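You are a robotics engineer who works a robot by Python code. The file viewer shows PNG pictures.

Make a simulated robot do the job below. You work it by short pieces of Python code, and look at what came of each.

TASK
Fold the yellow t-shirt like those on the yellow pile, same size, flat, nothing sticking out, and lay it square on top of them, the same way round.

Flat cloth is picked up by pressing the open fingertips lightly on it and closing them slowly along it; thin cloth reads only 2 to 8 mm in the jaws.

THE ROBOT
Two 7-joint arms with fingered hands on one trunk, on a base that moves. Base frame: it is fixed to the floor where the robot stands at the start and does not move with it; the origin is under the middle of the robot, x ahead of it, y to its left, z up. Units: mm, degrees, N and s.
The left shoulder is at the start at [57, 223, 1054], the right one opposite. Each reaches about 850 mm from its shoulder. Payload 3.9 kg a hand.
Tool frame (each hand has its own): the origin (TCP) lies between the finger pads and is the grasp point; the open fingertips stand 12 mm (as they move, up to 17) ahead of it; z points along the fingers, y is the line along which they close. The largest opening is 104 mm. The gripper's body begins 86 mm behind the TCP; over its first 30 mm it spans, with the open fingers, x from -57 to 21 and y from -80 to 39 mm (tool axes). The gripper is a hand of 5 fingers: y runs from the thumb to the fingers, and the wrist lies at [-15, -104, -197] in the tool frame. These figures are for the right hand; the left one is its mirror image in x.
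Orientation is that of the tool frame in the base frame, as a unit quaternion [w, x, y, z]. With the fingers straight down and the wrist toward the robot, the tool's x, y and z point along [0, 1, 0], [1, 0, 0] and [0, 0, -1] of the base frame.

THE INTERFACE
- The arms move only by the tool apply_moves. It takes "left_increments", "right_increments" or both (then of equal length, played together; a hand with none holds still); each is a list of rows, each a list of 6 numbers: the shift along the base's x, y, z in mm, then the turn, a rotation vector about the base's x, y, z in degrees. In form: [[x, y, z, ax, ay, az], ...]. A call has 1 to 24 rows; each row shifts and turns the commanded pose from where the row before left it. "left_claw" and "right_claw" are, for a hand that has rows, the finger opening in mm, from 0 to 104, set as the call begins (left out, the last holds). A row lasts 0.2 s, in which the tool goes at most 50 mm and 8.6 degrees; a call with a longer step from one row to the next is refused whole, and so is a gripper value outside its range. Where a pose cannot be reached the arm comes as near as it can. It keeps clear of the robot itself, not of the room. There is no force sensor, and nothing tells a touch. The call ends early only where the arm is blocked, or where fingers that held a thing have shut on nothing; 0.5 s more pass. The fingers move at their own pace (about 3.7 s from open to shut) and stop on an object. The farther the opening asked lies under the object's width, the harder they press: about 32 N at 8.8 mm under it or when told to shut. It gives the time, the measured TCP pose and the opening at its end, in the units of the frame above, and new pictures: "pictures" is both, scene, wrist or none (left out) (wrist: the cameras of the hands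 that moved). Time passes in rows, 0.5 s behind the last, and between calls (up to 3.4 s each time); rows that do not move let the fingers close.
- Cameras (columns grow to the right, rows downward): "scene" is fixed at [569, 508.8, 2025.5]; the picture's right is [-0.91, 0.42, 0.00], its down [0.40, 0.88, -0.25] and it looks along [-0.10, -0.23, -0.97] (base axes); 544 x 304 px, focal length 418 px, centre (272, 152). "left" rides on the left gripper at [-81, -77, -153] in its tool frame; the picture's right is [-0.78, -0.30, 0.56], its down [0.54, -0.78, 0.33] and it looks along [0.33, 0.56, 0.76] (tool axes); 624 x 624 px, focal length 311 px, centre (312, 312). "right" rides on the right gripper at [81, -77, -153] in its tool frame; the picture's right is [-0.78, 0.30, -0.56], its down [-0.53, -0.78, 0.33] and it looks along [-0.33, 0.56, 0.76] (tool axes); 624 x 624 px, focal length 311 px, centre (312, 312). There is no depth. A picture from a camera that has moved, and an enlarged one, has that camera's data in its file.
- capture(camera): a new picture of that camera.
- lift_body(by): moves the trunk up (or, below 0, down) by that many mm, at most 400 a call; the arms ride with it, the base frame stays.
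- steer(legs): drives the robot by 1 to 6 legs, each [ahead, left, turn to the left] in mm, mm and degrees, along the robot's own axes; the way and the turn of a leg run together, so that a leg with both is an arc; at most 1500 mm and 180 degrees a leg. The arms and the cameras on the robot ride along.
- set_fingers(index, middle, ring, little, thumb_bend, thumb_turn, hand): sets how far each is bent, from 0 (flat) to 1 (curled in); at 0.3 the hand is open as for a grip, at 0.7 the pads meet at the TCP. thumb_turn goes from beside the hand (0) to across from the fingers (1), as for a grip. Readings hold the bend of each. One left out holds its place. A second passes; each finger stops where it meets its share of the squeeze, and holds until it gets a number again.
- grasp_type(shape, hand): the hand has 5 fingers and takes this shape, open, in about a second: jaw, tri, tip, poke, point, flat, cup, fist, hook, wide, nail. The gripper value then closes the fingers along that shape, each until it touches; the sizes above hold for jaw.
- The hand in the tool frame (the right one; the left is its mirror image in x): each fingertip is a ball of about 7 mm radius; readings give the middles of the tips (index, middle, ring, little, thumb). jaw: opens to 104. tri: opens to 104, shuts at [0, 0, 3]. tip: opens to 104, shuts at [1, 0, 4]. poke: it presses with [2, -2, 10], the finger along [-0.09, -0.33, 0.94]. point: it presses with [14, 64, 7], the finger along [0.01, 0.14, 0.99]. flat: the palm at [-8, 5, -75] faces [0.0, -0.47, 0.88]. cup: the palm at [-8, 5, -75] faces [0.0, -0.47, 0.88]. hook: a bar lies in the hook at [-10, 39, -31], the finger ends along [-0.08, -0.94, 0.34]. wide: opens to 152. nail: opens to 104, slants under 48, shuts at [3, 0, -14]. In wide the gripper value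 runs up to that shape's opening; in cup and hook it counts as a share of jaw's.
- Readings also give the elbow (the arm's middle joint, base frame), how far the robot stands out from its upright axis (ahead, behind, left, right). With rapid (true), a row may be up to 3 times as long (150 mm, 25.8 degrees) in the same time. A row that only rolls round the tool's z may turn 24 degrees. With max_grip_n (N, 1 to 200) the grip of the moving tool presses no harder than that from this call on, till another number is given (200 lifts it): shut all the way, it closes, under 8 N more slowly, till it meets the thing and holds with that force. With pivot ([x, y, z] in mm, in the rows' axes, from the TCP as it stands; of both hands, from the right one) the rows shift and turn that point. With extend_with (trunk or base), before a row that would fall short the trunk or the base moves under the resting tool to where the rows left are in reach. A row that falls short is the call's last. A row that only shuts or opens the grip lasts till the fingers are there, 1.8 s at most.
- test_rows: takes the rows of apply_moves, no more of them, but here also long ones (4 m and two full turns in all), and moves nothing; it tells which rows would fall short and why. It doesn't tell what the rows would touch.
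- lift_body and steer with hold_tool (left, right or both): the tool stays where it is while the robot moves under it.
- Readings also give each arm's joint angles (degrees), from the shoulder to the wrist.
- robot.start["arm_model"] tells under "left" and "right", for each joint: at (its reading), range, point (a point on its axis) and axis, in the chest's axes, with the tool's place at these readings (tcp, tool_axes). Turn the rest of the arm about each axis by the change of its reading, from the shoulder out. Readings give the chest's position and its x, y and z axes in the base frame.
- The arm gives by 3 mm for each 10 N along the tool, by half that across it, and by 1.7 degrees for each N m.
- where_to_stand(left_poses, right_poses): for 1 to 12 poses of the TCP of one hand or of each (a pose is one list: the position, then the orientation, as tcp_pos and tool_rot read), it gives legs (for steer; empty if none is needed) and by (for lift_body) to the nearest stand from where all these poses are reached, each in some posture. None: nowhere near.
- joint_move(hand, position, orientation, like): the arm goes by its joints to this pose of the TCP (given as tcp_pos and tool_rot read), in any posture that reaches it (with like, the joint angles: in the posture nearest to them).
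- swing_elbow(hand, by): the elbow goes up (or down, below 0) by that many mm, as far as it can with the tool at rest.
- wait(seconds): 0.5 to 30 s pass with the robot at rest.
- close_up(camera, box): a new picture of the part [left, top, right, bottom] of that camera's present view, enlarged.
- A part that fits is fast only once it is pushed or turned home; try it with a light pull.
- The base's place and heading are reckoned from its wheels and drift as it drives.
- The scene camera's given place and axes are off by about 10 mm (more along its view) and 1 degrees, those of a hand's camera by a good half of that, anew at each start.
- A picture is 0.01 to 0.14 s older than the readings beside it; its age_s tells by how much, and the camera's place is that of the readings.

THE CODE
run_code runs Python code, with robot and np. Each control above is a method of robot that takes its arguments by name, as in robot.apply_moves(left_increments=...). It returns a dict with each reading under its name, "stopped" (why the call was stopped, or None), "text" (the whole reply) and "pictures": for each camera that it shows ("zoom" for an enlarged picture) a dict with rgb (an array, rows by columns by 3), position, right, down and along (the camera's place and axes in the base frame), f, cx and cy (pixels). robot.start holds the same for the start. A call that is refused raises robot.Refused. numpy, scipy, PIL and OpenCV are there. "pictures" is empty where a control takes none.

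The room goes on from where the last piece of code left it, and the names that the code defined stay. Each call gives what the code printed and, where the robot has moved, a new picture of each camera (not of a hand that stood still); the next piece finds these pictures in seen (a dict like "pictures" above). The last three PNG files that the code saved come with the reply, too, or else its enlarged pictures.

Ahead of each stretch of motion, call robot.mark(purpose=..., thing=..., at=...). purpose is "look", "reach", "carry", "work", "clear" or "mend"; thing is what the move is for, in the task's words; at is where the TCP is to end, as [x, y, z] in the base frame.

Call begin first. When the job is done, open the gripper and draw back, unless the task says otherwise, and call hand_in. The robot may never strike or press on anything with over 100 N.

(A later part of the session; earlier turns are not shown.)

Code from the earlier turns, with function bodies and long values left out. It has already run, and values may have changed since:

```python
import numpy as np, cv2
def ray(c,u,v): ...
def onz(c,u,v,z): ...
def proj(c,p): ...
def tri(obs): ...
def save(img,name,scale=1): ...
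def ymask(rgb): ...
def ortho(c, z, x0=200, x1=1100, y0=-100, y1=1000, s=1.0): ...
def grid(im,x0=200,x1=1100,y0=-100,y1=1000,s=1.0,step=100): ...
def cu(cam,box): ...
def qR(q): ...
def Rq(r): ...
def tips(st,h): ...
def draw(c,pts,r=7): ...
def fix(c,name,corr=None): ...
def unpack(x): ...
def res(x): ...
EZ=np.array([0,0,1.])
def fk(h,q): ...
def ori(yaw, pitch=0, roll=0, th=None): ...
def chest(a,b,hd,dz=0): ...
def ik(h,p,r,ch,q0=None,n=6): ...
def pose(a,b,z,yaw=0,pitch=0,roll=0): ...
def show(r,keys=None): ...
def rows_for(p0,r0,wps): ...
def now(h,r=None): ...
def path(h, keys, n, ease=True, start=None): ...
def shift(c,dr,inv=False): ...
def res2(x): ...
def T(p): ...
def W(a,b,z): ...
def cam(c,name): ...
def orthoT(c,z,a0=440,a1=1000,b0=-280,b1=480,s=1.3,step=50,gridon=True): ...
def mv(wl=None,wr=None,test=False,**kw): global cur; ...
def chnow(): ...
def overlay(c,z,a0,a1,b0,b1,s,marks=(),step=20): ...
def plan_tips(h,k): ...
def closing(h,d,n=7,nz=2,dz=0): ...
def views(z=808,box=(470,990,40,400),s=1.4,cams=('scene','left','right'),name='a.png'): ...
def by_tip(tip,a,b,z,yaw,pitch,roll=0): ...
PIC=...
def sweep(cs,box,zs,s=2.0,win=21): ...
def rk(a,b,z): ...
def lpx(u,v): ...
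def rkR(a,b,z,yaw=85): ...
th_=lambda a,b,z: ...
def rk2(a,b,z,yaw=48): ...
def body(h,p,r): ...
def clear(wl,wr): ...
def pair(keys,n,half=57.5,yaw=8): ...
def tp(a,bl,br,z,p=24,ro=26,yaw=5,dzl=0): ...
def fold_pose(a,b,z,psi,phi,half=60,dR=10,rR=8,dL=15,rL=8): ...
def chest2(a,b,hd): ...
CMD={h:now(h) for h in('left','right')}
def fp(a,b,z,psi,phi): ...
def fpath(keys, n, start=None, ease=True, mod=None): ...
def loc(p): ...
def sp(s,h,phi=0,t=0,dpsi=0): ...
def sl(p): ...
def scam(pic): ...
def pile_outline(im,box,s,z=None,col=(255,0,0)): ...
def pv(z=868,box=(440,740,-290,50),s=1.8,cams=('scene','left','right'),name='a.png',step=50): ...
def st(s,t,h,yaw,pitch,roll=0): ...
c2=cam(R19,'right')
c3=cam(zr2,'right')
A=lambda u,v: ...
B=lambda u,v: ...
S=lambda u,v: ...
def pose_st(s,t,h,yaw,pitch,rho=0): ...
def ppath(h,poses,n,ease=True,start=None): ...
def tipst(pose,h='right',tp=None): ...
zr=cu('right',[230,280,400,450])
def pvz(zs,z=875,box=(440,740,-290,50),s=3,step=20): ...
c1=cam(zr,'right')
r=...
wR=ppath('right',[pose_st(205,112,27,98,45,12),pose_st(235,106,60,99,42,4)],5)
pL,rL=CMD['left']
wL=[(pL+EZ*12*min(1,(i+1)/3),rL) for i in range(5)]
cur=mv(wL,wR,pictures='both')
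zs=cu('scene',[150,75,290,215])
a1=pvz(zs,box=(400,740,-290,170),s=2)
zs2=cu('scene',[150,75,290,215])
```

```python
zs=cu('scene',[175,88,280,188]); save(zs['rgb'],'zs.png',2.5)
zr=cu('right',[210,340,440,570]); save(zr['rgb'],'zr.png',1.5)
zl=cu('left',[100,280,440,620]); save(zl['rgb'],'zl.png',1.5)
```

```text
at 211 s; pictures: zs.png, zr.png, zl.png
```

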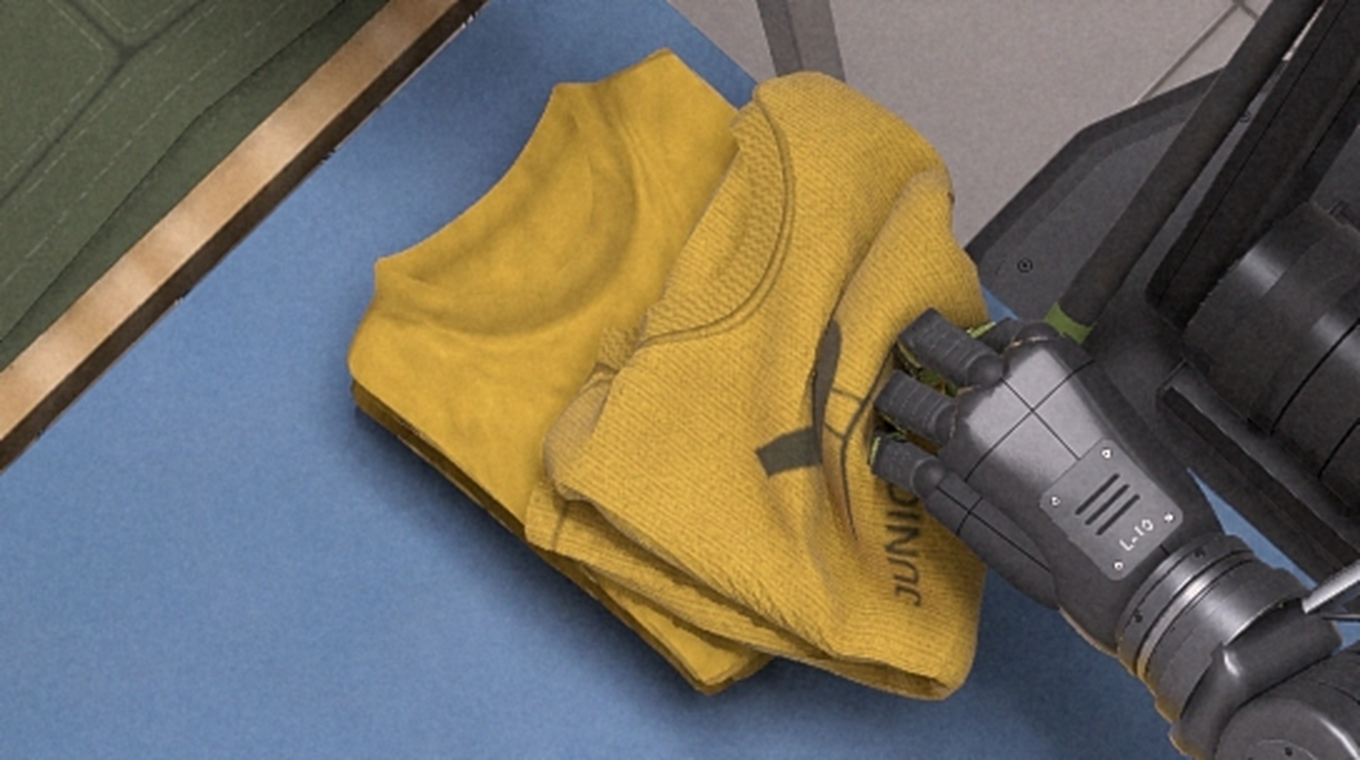

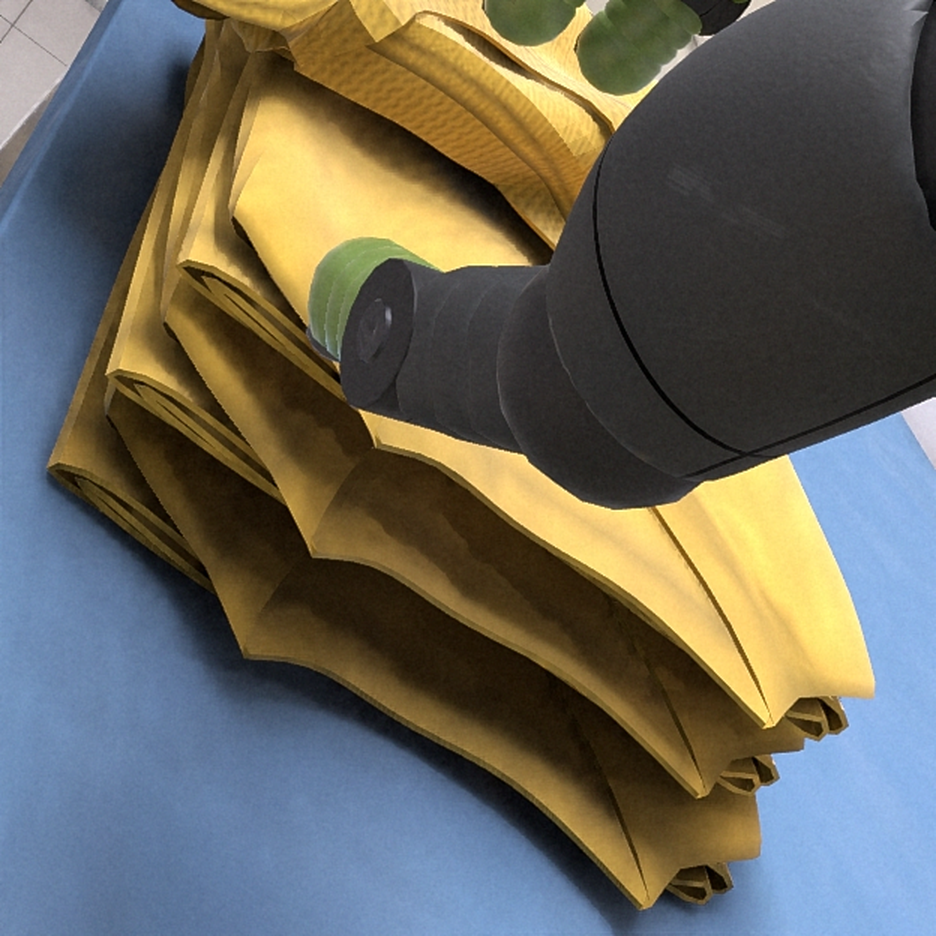

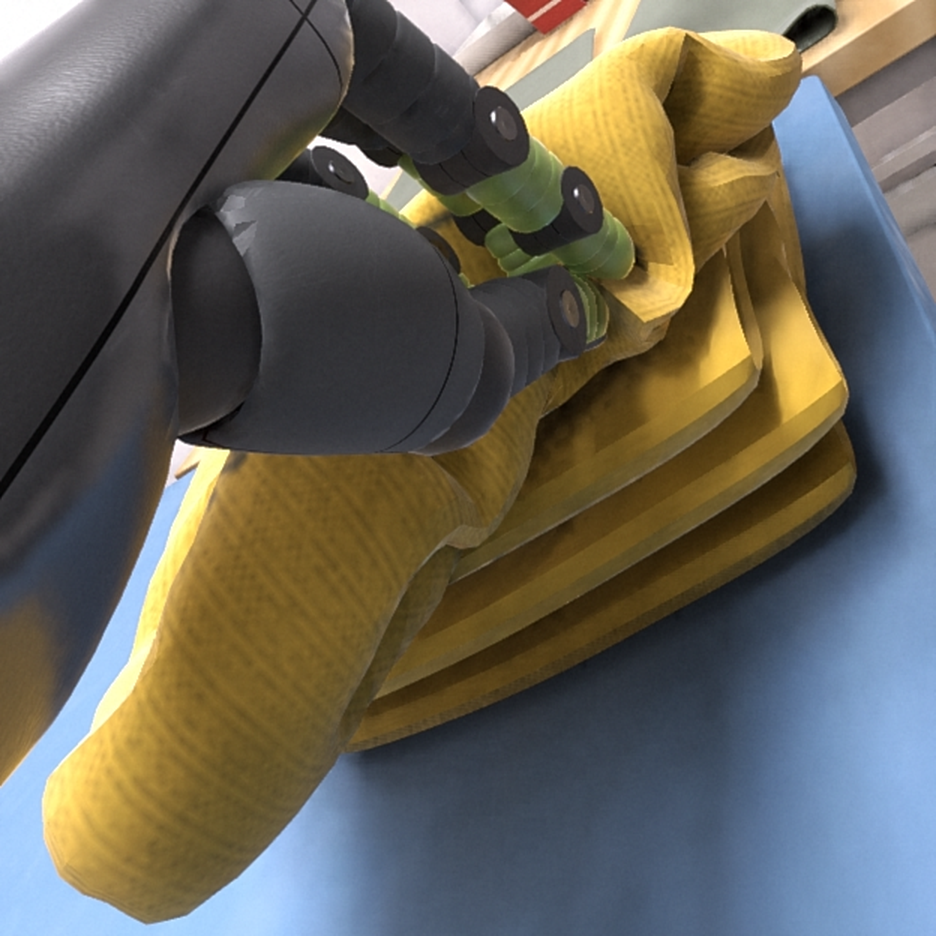

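```python
cs=scam(zs); cr=cam(zr,'right'); cl=cam(zl,'left')
S=lambda u,v:(cs,u/2.5,v/2.5); Rr=lambda u,v:(cr,u/1.5,v/1.5); L=lambda u,v:(cl,u/1.5,v/1.5)
PP={}
for nm,obs in (('near collar',[S(555,86),Rr(375,445)]),('far collar',[S(377,261),Rr(768,728)]),('far sh',[S(347,358),Rr(875,695)]),('near hem corner',[S(666,48),Rr(178,265)]),
    ('shirt far fold corner',[S(945,695),L(95,890)])):
    p,e=tri(obs); PP[nm]=T(p); print(nm,np.round(T(p),1),sl(p),e)
for z in (845,850,855):
    print(z,'far side',[np.round(T(onz(*S(u,v),z))[:2],1) for u,v in ((352,378),(430,440),(525,520),(640,632),(700,683),(745,665))])
    print(z,'fold edge L',[np.round(T(onz(*L(u,v),z))[:2],1) for u,v in ((750,362),(600,460),(480,545),(725,260))])
# before the creeping: 2nd and 3rd shirt's far collar tips
for nm,o1,o2 in (('2nd',[(c3,194,458),(c2,270+277/6,440+608/6)],Rr(700,797)),('3rd',[(c3,142,589),(c2,270+187/6,440+742/6)],Rr(643,908))):
    p,e=tri(o1); print(nm,'before',np.round(T(p),1),e,'now at that z',np.round(T(onz(*o2,p[2])),1), 'pix resid',np.round(proj(cr,p)-o2[1:],1))
print('top far collar at 195 s',np.round(T(onz(c3,253,352,PP['far collar'][2])),1))
```

```text
near collar [ 533.8 -216.3  850.1] [214.6  62.   -3.9] [array([-1.2,  0.4]), array([-3.4, -3.8])]
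far collar [ 633.1 -216.4  850.5] [224.8 -36.8  -3.5] [array([-2.1,  0. ]), array([-6. , -5.9])]
far sh [ 668.9 -193.7  857.7] [205.8 -74.7   3.7] [array([-2.1, -0. ]), array([-5.6, -5.1])]
near hem corner [ 490.8 -196.9  844.4] [191.  102.9  -9.6] [array([-0.6,  0.4]), array([-1.7, -2. ])]
shirt far fold corner [606.9  71.3 876.1] [-64.1 -39.8  22.1] [array([0.1, 0.3]), array([ 0.9, -1.7])]
845 far side [array([ 671.2, -189.6]), array([ 667.8, -149.3]), array([664.9, -99.4]), array([665.7, -35.8]), array([664.1,  -5.2]), array([647.4,   2.5])]
845 fold edge L [array([497.5, -16.6]), array([539.5, -10.7]), array([574.5,  -3.4]), array([501.9, -64.7])]
850 far side [array([ 671.4, -187.8]), array([ 668. , -147.6]), array([665.2, -97.9]), array([665.9, -34.6]), array([664.3,  -4.1]), array([647.7,   3.5])]
850 fold edge L [array([494.7,  -9.1]), array([534.8,  -3.4]), array([568.2,   3.5]), array([498.9, -54.9])]
855 far side [array([ 671.6, -185.9]), array([ 668.2, -145.9]), array([665.4, -96.5]), array([666.2, -33.4]), array([664.6,  -3. ]), array([648. ,   4.6])]
855 fold edge L [array([492. ,  -1.6]), array([530.1,   3.8]), array([561.9,  10.4]), array([495.9, -45.2])]
2nd before [ 637.3 -213.9  829. ] [array([1.1, 0.9]), array([-0.2, -0.3])] now at that z [ 638.6 -215.8  829. ] pix resid [-4.6 -8.1]
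3rd before [ 639.2 -223.1  808.8] [array([1.4, 1.2]), array([-0.2, -0.3])] now at that z [ 639.8 -224.9  808.8] pix resid [-2.8 -7.4]
top far collar at 195 s [ 633.5 -211.3  850.5]
at 211 s; pictures: none, as the robot has not moved
```

```python
F0=np.array([580.,5.5]); PSI=90.7
UU=np.array([np.cos(np.radians(PSI)),np.sin(np.radians(PSI))]); TT=np.array([-UU[1],UU[0]])
print(sl(CMD['left'][0]))
wL=path('left',[(506,30,892,-92,42,0),(508,72,890,-88,42,0)],9)
r=mv(wL,None,test=True)
robot.mark(purpose='mend',thing='yellow t-shirt',at=[float(x) for x in np.round(wL[-1][0])])
cur=mv(wL,None,pictures='both'); PIC.update(cur['pictures'])
zs=cu('scene',[175,88,290,203]); save(zs['rgb'],'zs.png',2.5)
save(pvz(zs,box=(420,720,-250,140),s=2.5),'a.png')
zr=cu('right',[230,270,400,440]); save(zr['rgb'],'zr.png',1.3)
```

```text
[14.2 65.7 37. ]
every row is in reach
t 213.1 stopped None
left T [507.3  73.6 889.6] err [-0.7  1.6 -0.4] rot [ 0.1 -0.  -0.2] gap 0.0 q [  49.   59. -103.  122.    4.   18.   35.] elbow [ 443.  541. 1109.]
   tips [[-6.1, 1.0, 4.8], [9.6, 8.1, 6.5], [28.3, -0.2, -0.7], [42.0, 2.5, -12.0], [4.0, -6.0, 3.1]] bend [0.7, 0.69, 0.72, 0.72, 0.7, 1.0]
at 213 s; pictures: scene, left, zs.png, a.png, zr.png
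```

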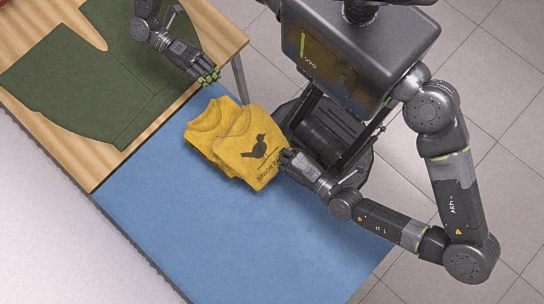

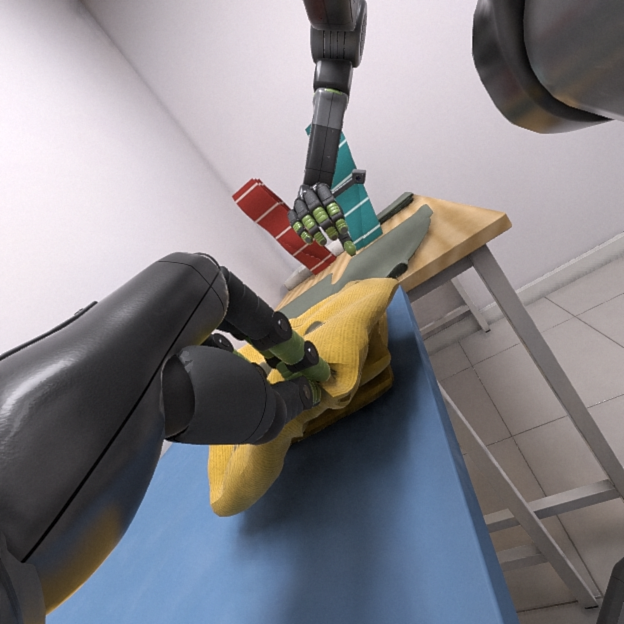

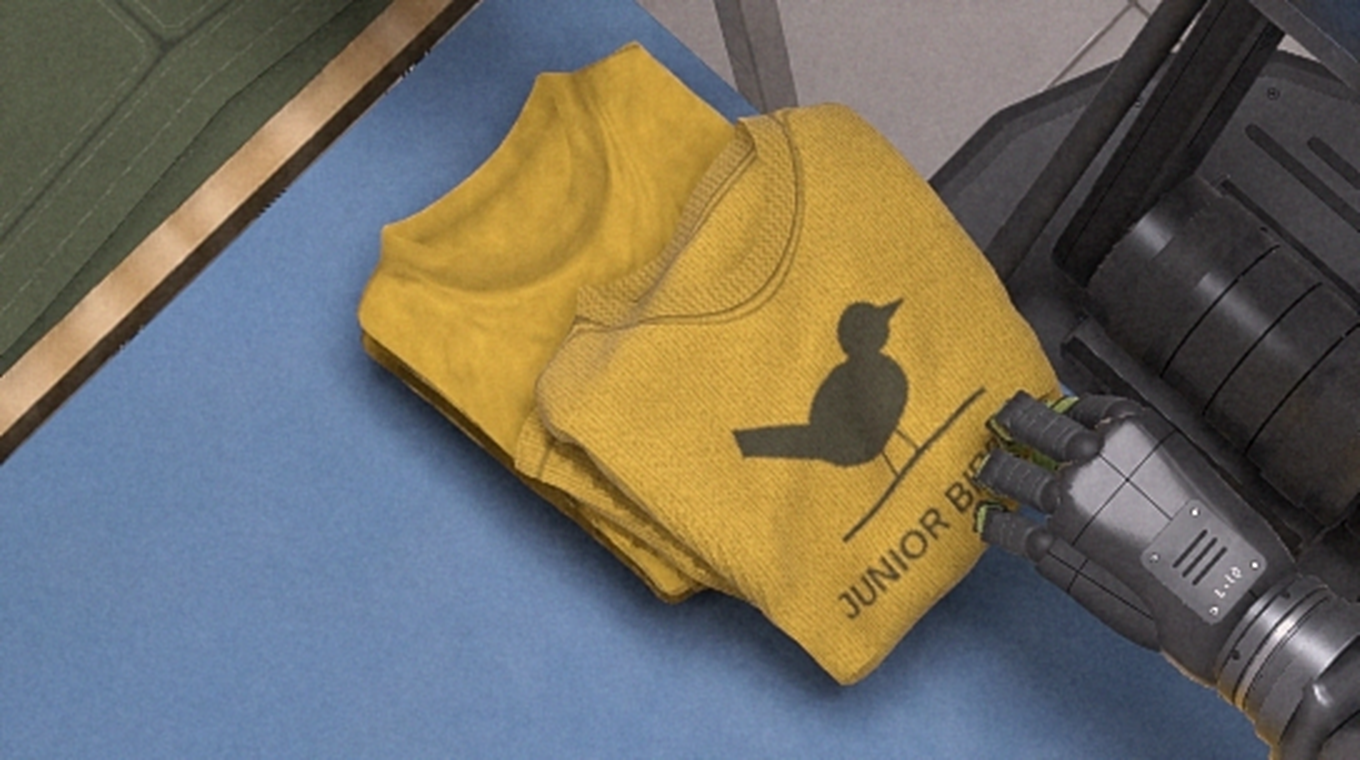

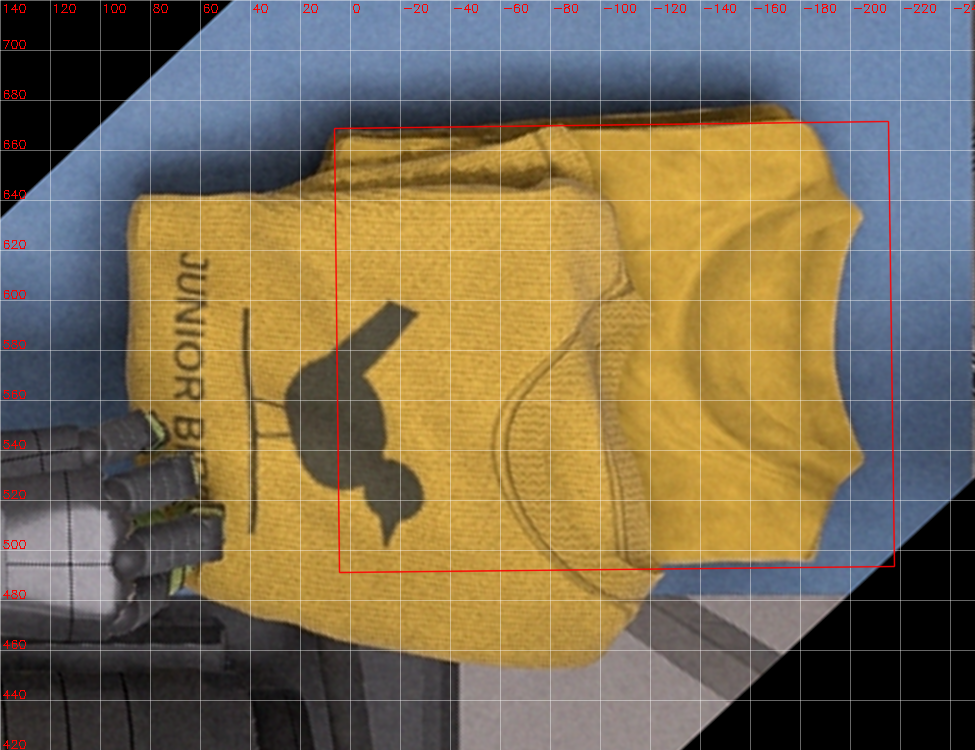

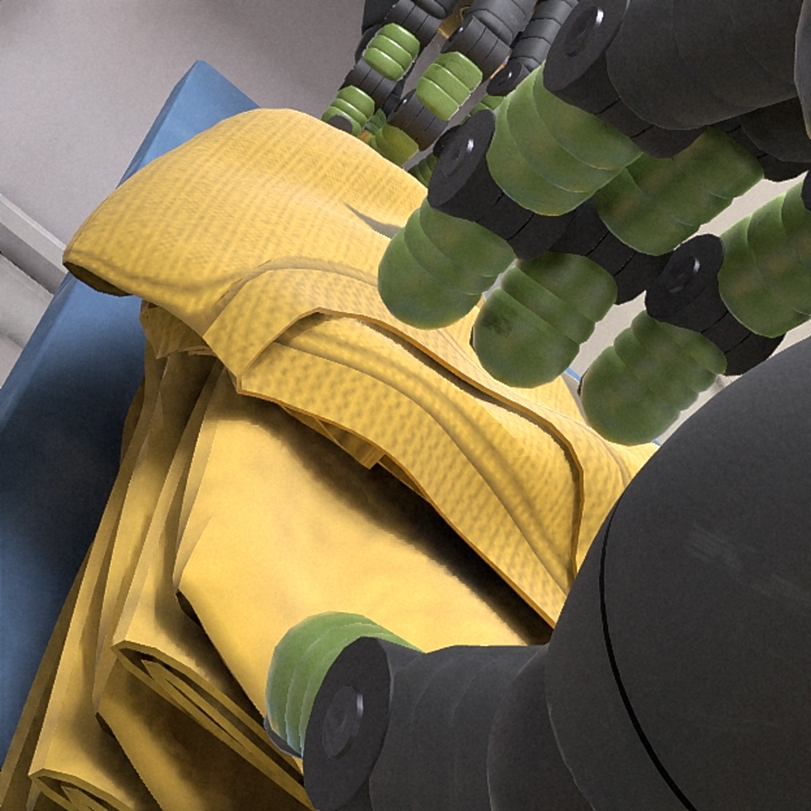

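```python
zl=cu('left',[320,250,420,350]); save(zl['rgb'],'zl.png',1)
cs=scam(zs); cr=cam(zr,'right'); cl=cam(PIC['left'],'left')
S=lambda u,v:(cs,u/2.5,v/2.5); Rr=lambda u,v:(cr,u/1.3,v/1.3)
for nm,obs in (('near sh',[S(833,104),Rr(65,260)]),('collar base',[S(773,115),Rr(203,338)]),('collar tip',[S(738,120),Rr(240,392)]),('beak',[S(905,297),Rr(343,200)]),('front neck',[S(772,250),Rr(322,312)]),
   ('far fold corner',[S(845,686),(cl,222,515)])):
    p,e=tri(obs); print(nm,np.round(T(p),1),sl(p),e)
ch=chnow() if chnow.__code__.co_argcount==0 else chnow(cur)
for yaw in (70,80,90):
    k=st(92,112,28,yaw,45); print(yaw,ik('right',W(*k[:3]),ori(*k[3:]),ch,np.array(cur['right_joint angles'])))
```

```text
near sh [ 452.2 -105.   856.4] [109.  129.2   2.4] [array([ 0.3, -0.3]), array([1. , 1.2])]
collar base [ 479.9 -118.3  867.2] [122.6 101.6  13.2] [array([-2. ,  1.4]), array([-6.6, -7.9])]
collar tip [ 491.6 -128.4  866.5] [132.8  90.1  12.5] [array([-1.7,  1.1]), array([-5.6, -6.5])]
beak [503.3 -11.9 886.4] [16.5 76.9 32.4] [array([-0.9,  0.6]), array([-2. , -2.4])]
front neck [516.1 -70.9 872.6] [75.6 64.8 18.6] [array([ 5.9, -3.9]), array([16.6, 18.7])]
far fold corner [637.8  77.8 828.7] [-71.6 -58.7 -25.3] [array([-0.1, -0.5]), array([-0.4,  0.8])]
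70 (array([ -43.40081051,   57.19075962,  -10.17402395,  125.02663195,
        144.9628049 ,  -34.56723526, -122.74283654]), np.float64(0.03457136486572783), array([ 193.92885698, -451.00321365, 1089.68277673]))
80 (array([ -31.53431749,   63.08403823,  -19.02160166,  121.56818467,
        145.59554184,  -40.83199951, -120.34449556]), np.float64(0.009713436019834473), array([ 239.19373755, -466.70802093, 1092.7808597 ]))
90 (array([ -13.25997405,   67.79379565,  -35.35134206,  117.77473791,
        147.72298218,  -46.79741405, -120.08487449]), np.float64(0.010875694630933916), array([ 288.77058447, -476.45357608, 1099.03522615]))
at 213 s; pictures: zl.png
```

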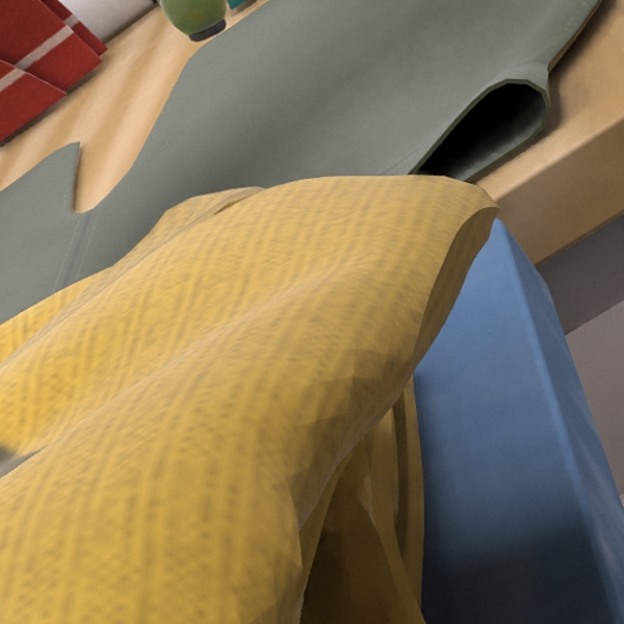

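```python
G=pose_st(100,117,11.5,78,45,15)
wG=ppath('right',[pose_st(170,128,45,84,45,11),pose_st(120,121,13,78,45,15),G],12)
print(tipst(G))
def hand_pts(pose,tips_):
    th=np.array(tips_[4]); pts=[(th,8),(th+[0,-6,-14],10),([2,-38,-35],17),([3,-45,-60],22),([0,-50,-90],25)]
    return [(sl(pose[0]+pose[1].apply(q)),r_) for q,r_ in pts]
def pile_gap(pose,tips_,top=4):
    out=[]
    for (s_,t_,h_),r_ in hand_pts(pose,tips_):
        d=[]
        for tm,hm in ((90,top),(101,-18)):
            d.append(np.linalg.norm([max(s_-222,-4-s_,0),max(abs(t_)-tm,0),max(h_-hm,0)])-r_)
        out.append(min(d))
    return np.round(out)
for w in wG[5:]: print(sl(w[0]),pile_gap(w,cur['right_fingertips']))
E=pose_st(107,89,40,88,45,3); print('end',pile_gap(E,[0,0,0,0,[0,-18,3.5]]))
wS=ppath('right',[pose_st(102,113,32,79,45,9),E],6,start=G)
r=mv(None,wG+wS,test=True)
box=(440,560,-250,60)
save(np.vstack([pile_outline(orthoT(c,830,*box,3,20),box,3) for c in (cam(PIC['left'],'left'),cam(PIC['right'],'right'))]),'a.png')
```

```text
[array([ 77.1, 122.5,  25. ]), array([ 79.6, 105.4,  30. ]), array([86.3, 91.9, 35.8]), array([96.3, 80.9, 50.3]), array([116.9, 115.2,  -9.1])]
[172.1 127.9  45.7] [33. 37. 43. 54. 75.]
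[158.4 127.5  38.3] [30. 33. 39. 48. 66.]
[144.8 125.7  26.9] [25. 28. 33. 41. 55.]
[131.7 123.2  17.3] [17. 22. 29. 36. 47.]
[119.5 120.9  12.9] [13. 18. 26. 34. 45.]
[108.6 118.8  11.8] [11. 15. 24. 31. 43.]
[100.  117.   11.5] [ 9. 14. 22. 30. 41.]
end [13. 16. 17. 25. 39.]
every row is in reach
at 213 s; pictures: scene, a.png
```

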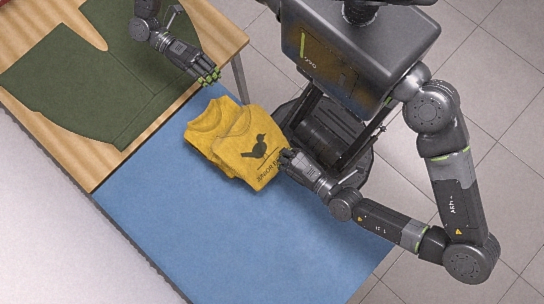

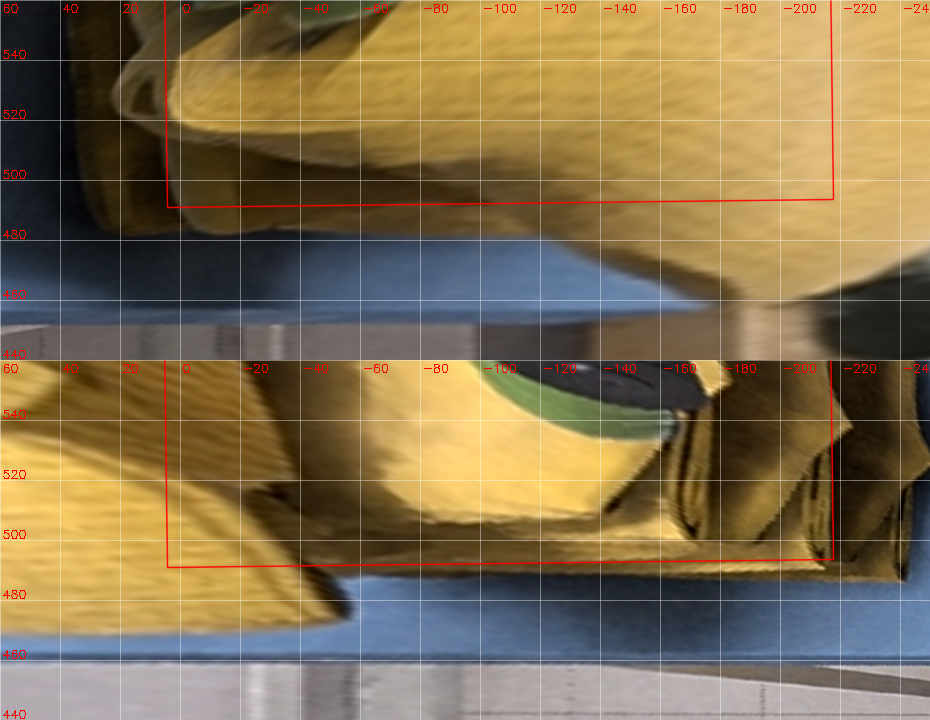

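```python
robot.mark(purpose='mend',thing='near shoulder of the yellow t-shirt',at=[float(x) for x in np.round(G[0])])
cur=mv(None,wG,pictures='both'); PIC.update(cur['pictures'])
zr=cu('right',[230,280,400,450]); save(zr['rgb'],'zr.png',1.3)
zl=cu('left',[310,220,440,350]); save(zl['rgb'],'zl.png',1.3)
zs=cu('scene',[175,78,290,203]); save(pvz(zs,box=(420,720,-250,140),s=2.5),'a.png')
```

```text
t 217.3 stopped None
right T [464.5 -96.  865.3] err [ 0.2 -0.  -0.2] rot [ 0.3 -0.1 -0.1] gap 38.2 q [ -43.   50.   -5.  121.  133.  -48. -130.] elbow [ 173. -423. 1066.]
   tips [[6.5, 26.1, 3.8], [-11.4, 27.3, 4.5], [-27.0, 26.0, 0.7], [-43.3, 28.4, -12.0], [0.0, -26.4, 3.7]] bend [0.55, 0.55, 0.56, 0.55, 0.56, 1.0]
at 217 s; pictures: scene, right, zr.png, zl.png, a.png
```

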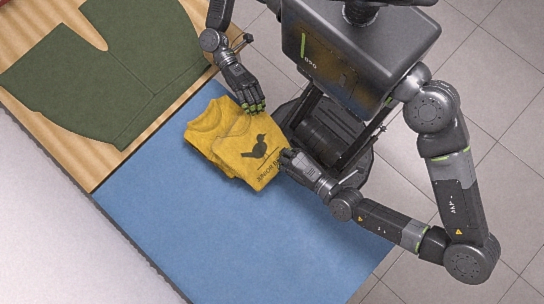

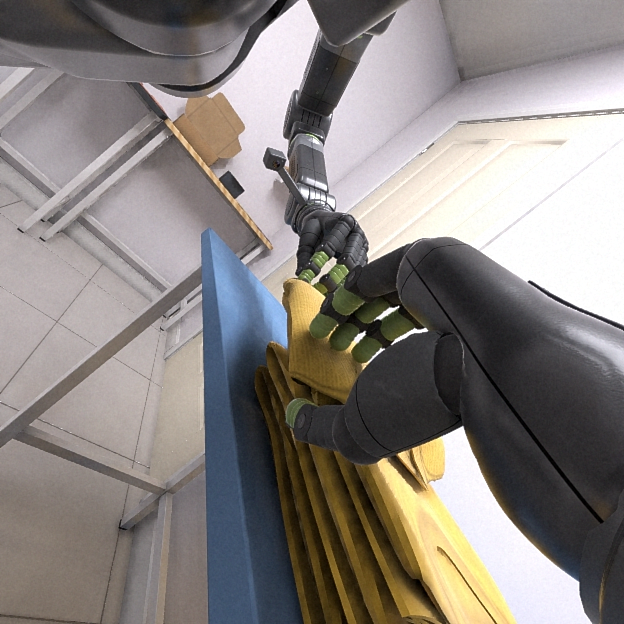

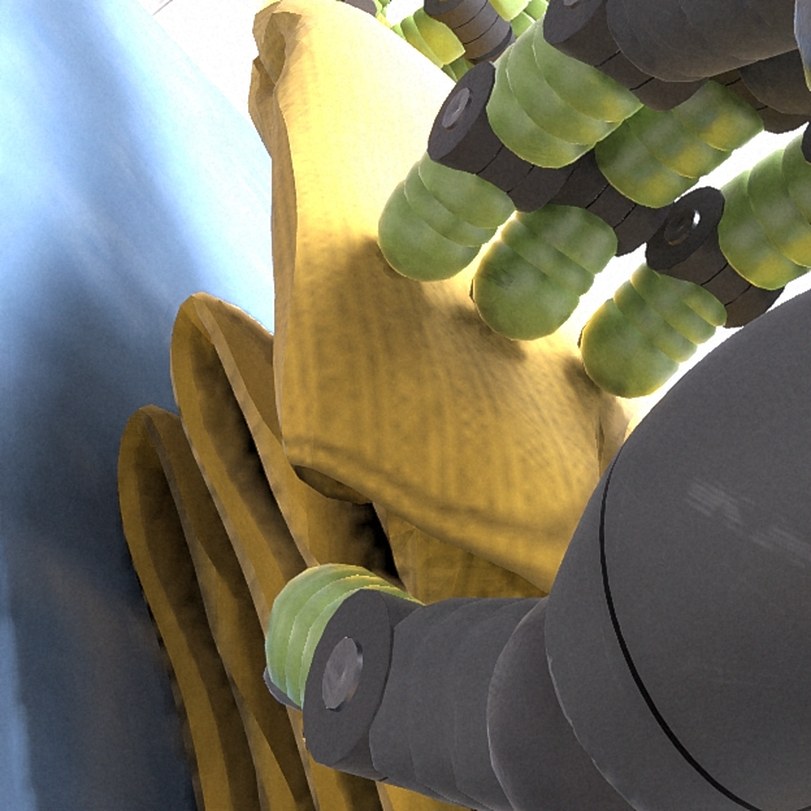

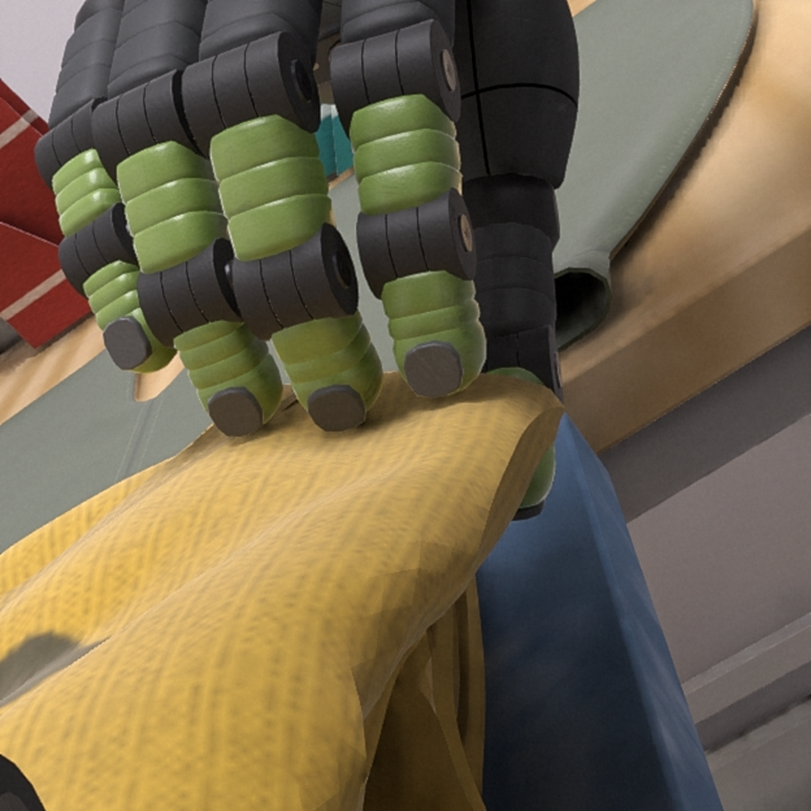

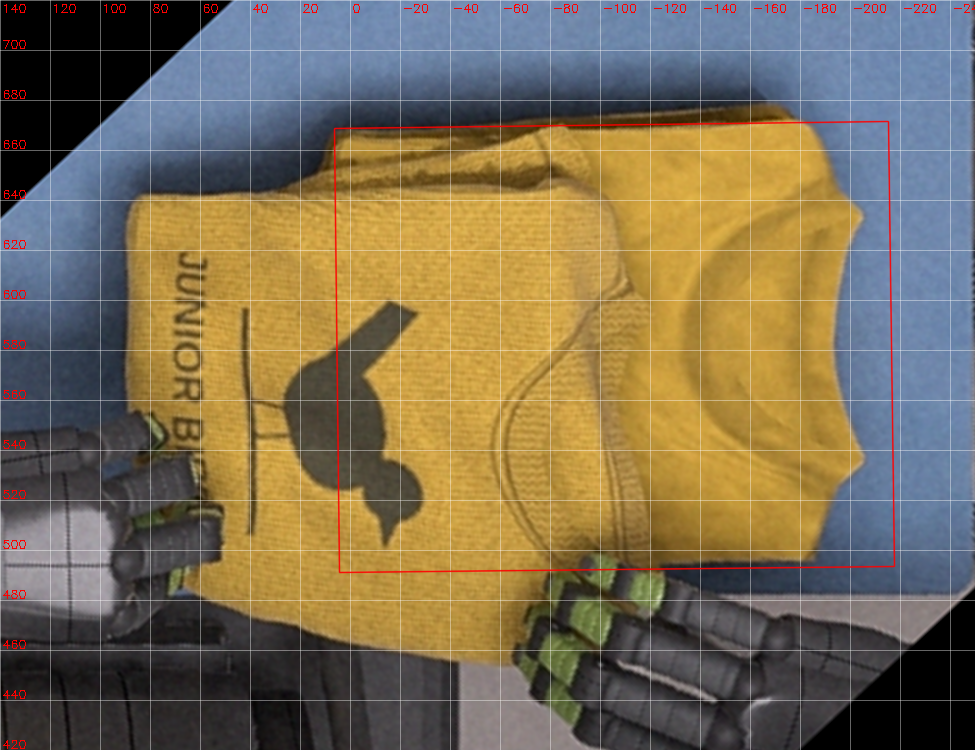

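```python
G2=pose_st(98,116,17,78,45,14)
wC=ppath('right',[G2],8,ease=False)
cur=mv(None,wC,right_claw=0)
E=pose_st(108,89,40,88,45,3)
wS=ppath('right',[pose_st(101,112,35,79,45,9),E],7)
robot.mark(purpose='mend',thing='yellow t-shirt',at=[float(x) for x in np.round(E[0])])
cur=mv(None,wS,pictures='both'); PIC.update(cur['pictures'])
zl=cu('left',[190,220,440,530]); save(zl['rgb'],'zl.png',1.3)
zs=cu('scene',[175,78,290,203]); save(zs['rgb'],'zs.png',2.5); save(pvz(zs,box=(420,720,-250,140),s=2.5),'a.png')
```

```text
t 219.3 stopped None
right T [464.8 -93.1 871.4] err [-0.4  0.8  0.4] rot [ 0.2  0.  -0.1] gap 0.0 q [ -43.   51.   -5.  122.  133.  -47. -127.] elbow [ 177. -427. 1068.]
   tips [[6.8, 5.0, 5.4], [-10.8, 4.1, 6.3], [-27.2, 0.7, 1.1], [-43.6, 2.5, -11.9], [0.4, -7.9, 3.6]] bend [0.68, 0.7, 0.71, 0.72, 0.7, 1.0]
t 221.5 stopped None
right T [ 492.6 -103.6  893.2] err [ 0.2 -0.  -0.8] rot [-0.2 -0.1 -0.1] gap 0.0 q [ -25.   59.  -13.  117.  137.  -55. -110.] elbow [ 250. -453. 1070.]
   tips [[7.1, 6.6, 5.4], [-10.6, 4.5, 5.1], [-28.4, -1.0, 0.4], [-43.6, 2.5, -11.9], [0.2, -4.2, 4.1]] bend [0.67, 0.7, 0.72, 0.72, 0.7, 1.0]
at 222 s; pictures: scene, right, zl.png, zs.png, a.png
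```

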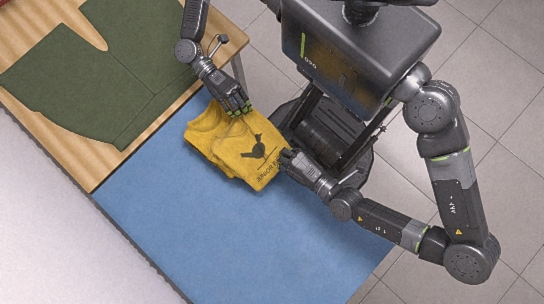

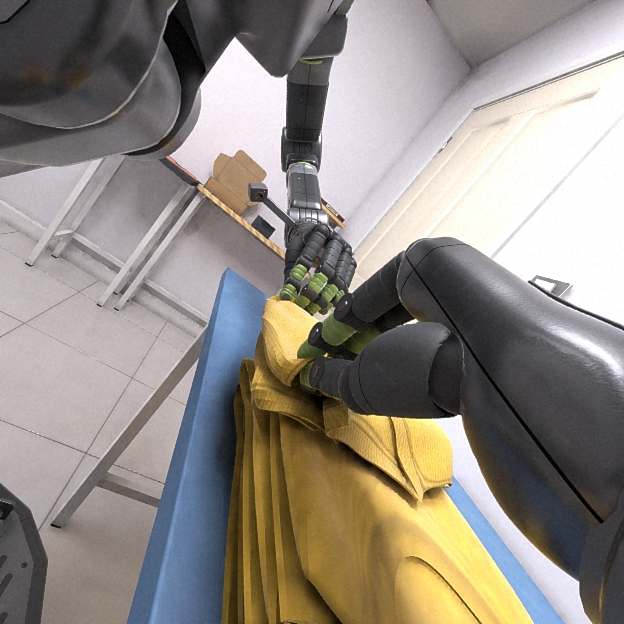

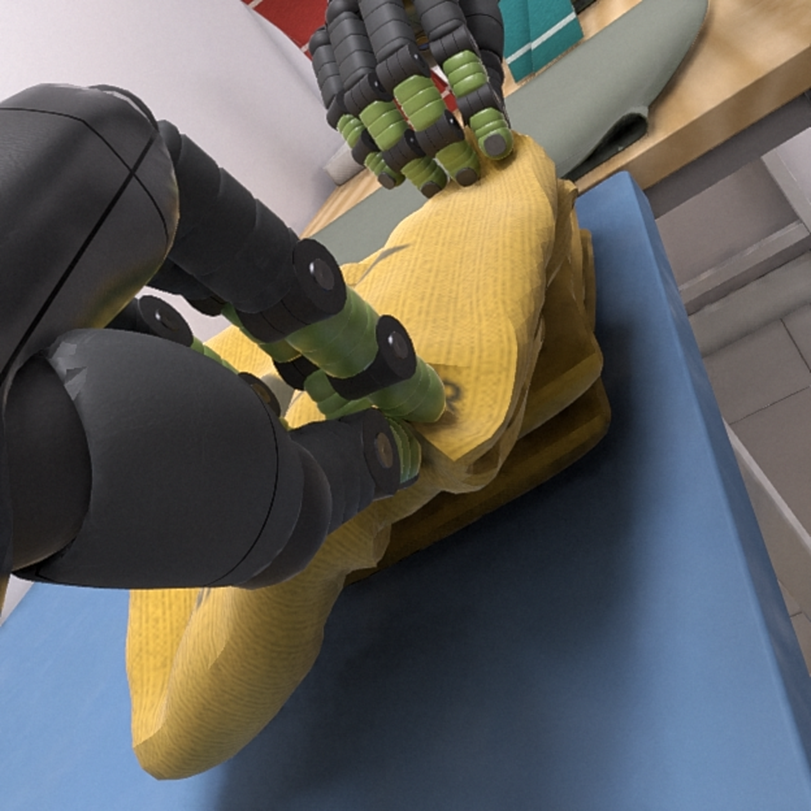

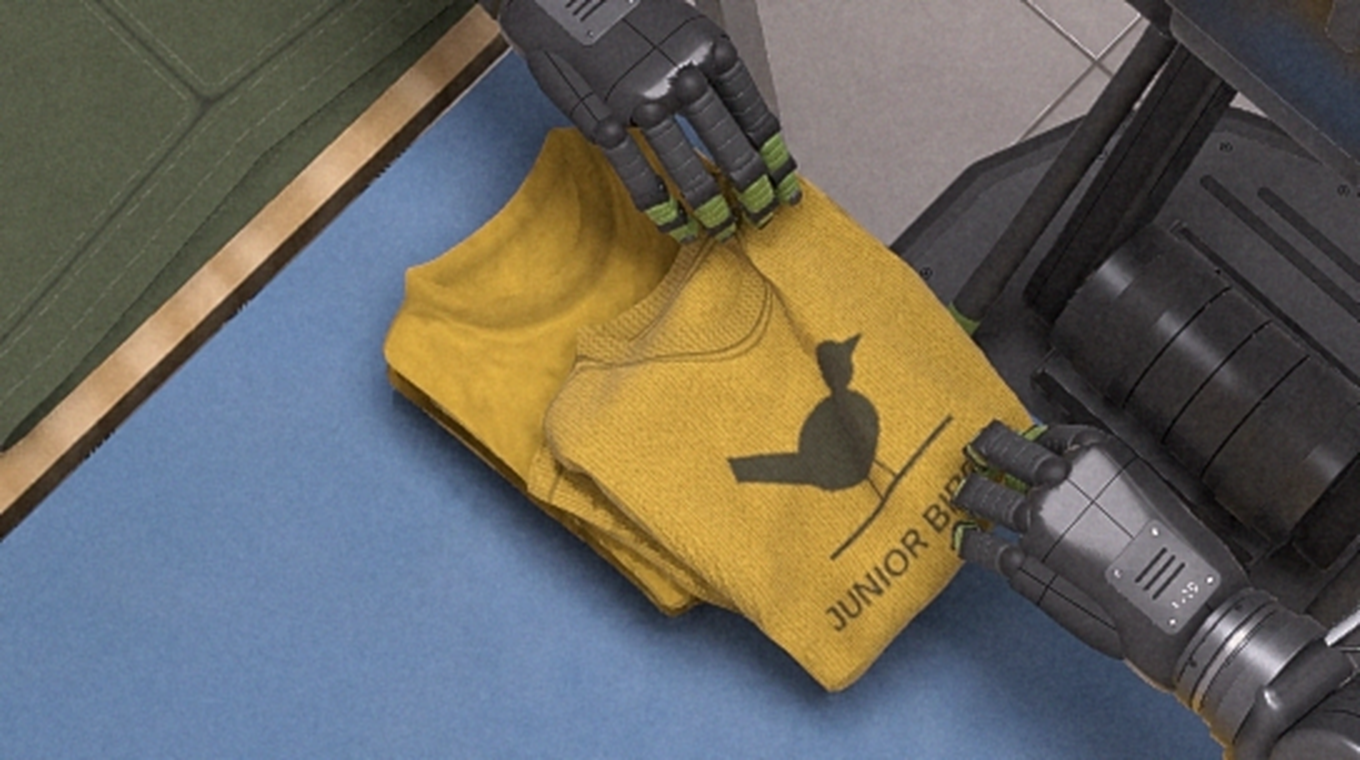

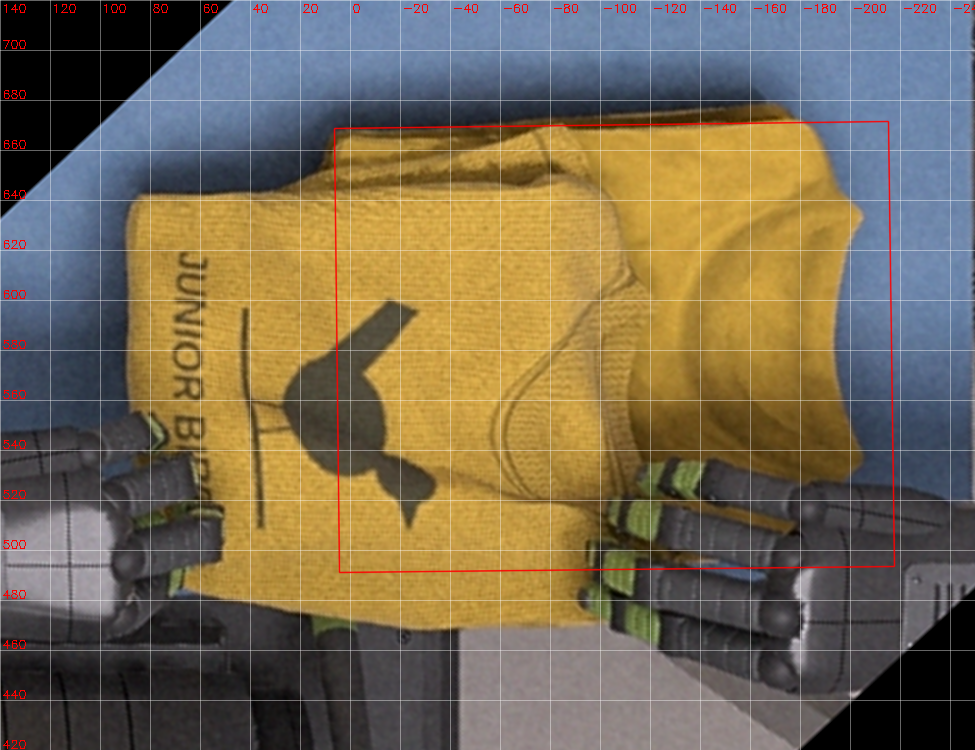

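```python
w1=ppath('right',[pose_st(114,100,42,86,45,3),pose_st(140,108,52,85,42,3)],6)
w2=ppath('right',[pose_st(140,80,120,86,25,0),pose_st(40,-20,160,88,-8,0),pose_st(-85,-62,120,90,-33,0),pose_st(-112,-58,70,90,-42,0)],18,start=w1[-1])
wR=w1+w2
wl2=path('left',[(509,62,925,-89,38,0)],10)
wL=[CMD['left']]*10+wl2+[wl2[-1]]*4
print(clear(wL,wR))
rows=np.array(rows_for(*CMD['right'],wR)); print(np.round(np.linalg.norm(rows[:,:3],axis=1)),np.round(np.linalg.norm(rows[:,3:],axis=1),1))
r=mv(wL,wR,test=True)
zr=cu('right',[220,330,470,530]); save(zr['rgb'],'zr.png',1.4)
```

```text
[120. 125. 132. 139. 146. 152. 153. 155. 158. 160. 157. 147. 127. 103.
  81.  62.  47.  46.  50.  55.  58.  55.  49.  34.]
[ 6.  7.  8.  8.  8.  6. 16. 19. 20. 18. 18. 25. 31. 34. 32. 28. 30. 31.
 28. 23. 18. 19. 18. 15.] [0.8 1.2 0.9 0.9 0.8 0.6 3.1 3.9 4.6 5.2 5.5 5.9 6.2 6.4 6.5 5.8 5.2 5.
 4.8 4.5 3.9 3.1 2.7 2.1]
every row is in reach
at 222 s; pictures: scene, zr.png
```

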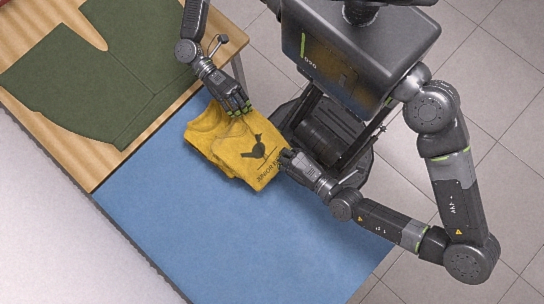

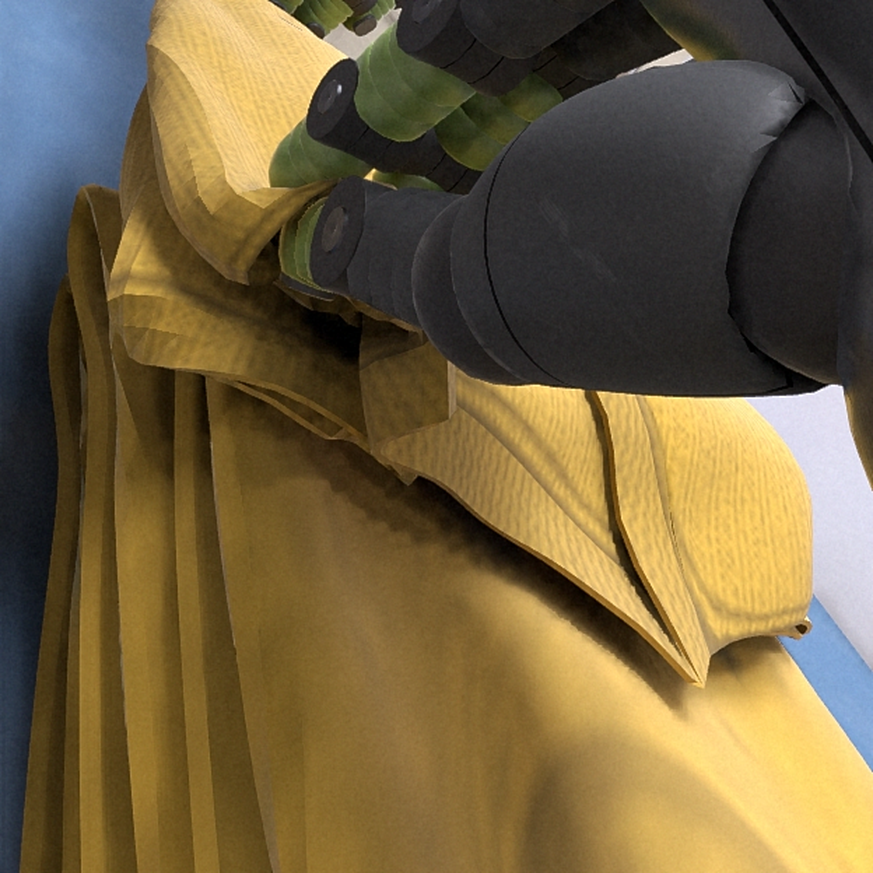

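```python
cr=cam(zr,'right')
for h in (0,5,10): print(h,sl(onz(cr,122/1.4,352/1.4,854+h)))
robot.mark(purpose='mend',thing='far fold corner of the yellow t-shirt',at=[float(x) for x in np.round(wR[-1][0])])
cur=mv(wL[:10],wR[:10],right_claw=44,pictures='both'); RA=cur['pictures']['right']; SA=cur['pictures']['scene']
save(RA['rgb'],'ra.png',1)
cur=mv(wL[10:],wR[10:],pictures='both'); PIC.update(cur['pictures'])
zs=cu('scene',[175,78,290,203]); save(zs['rgb'],'zs.png',2)
```

```text
0 [110.6 105.2   0. ]
5 [119.5 109.6   5. ]
10 [128.4 114.   10. ]
t 224.1 stopped None
left T [507.7  74.1 889.3] err [-0.3  2.1 -0.7] rot [ 0.1 -0.  -0.2] gap 0.0 q [  49.   59. -103.  122.    4.   18.   35.] elbow [ 443.  541. 1109.]
   tips [[-7.1, 1.1, 4.1], [9.6, 8.1, 6.5], [27.9, 0.1, 0.3], [42.0, 2.5, -12.0], [4.0, -6.0, 3.1]] bend [0.7, 0.69, 0.72, 0.72, 0.7, 1.0]
right T [ 502.7 -135.5  973.2] err [ 1.5  0.1 -0.3] rot [-0.   0.1  0. ] gap 43.7 q [-46.  78.  20. 136. 127. -44. -78.] elbow [ 273. -496. 1178.]
   tips [[5.9, 28.9, 3.7], [-10.7, 28.6, 3.6], [-26.5, 28.5, -0.2], [-43.0, 31.3, -11.8], [-0.1, -29.9, 3.3]] bend [0.53, 0.53, 0.53, 0.53, 0.54, 1.0]
t 229.0 stopped None
left T [509.3  63.1 924.4] err [ 0.3  1.1 -0.6] rot [0.1 0.1 0.2] gap 0.0 q [  62.   58. -110.  130.    3.    8.   43.] elbow [ 470.  539. 1138.]
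   tips [[-7.0, 2.0, 4.4], [9.6, 8.1, 6.5], [27.9, 0.1, 0.3], [42.0, 2.5, -12.0], [4.0, -6.0, 3.1]] bend [0.7, 0.69, 0.72, 0.72, 0.7, 1.0]
right T [637.1 118.9 924. ] err [0.5 0.7 0. ] rot [ 0.1 -0.1  0. ] gap 43.7 q [ 74.  -4. -89.  84.  73. -96.  -2.] elbow [ 619. -131. 1144.]
   tips [[5.9, 28.9, 3.7], [-10.7, 28.6, 3.6], [-26.5, 28.5, -0.2], [-43.0, 31.3, -11.8], [-0.1, -29.9, 3.3]] bend [0.53, 0.53, 0.53, 0.53, 0.54, 1.0]
at 229 s; pictures: scene, right, left, ra.png, zs.png
```

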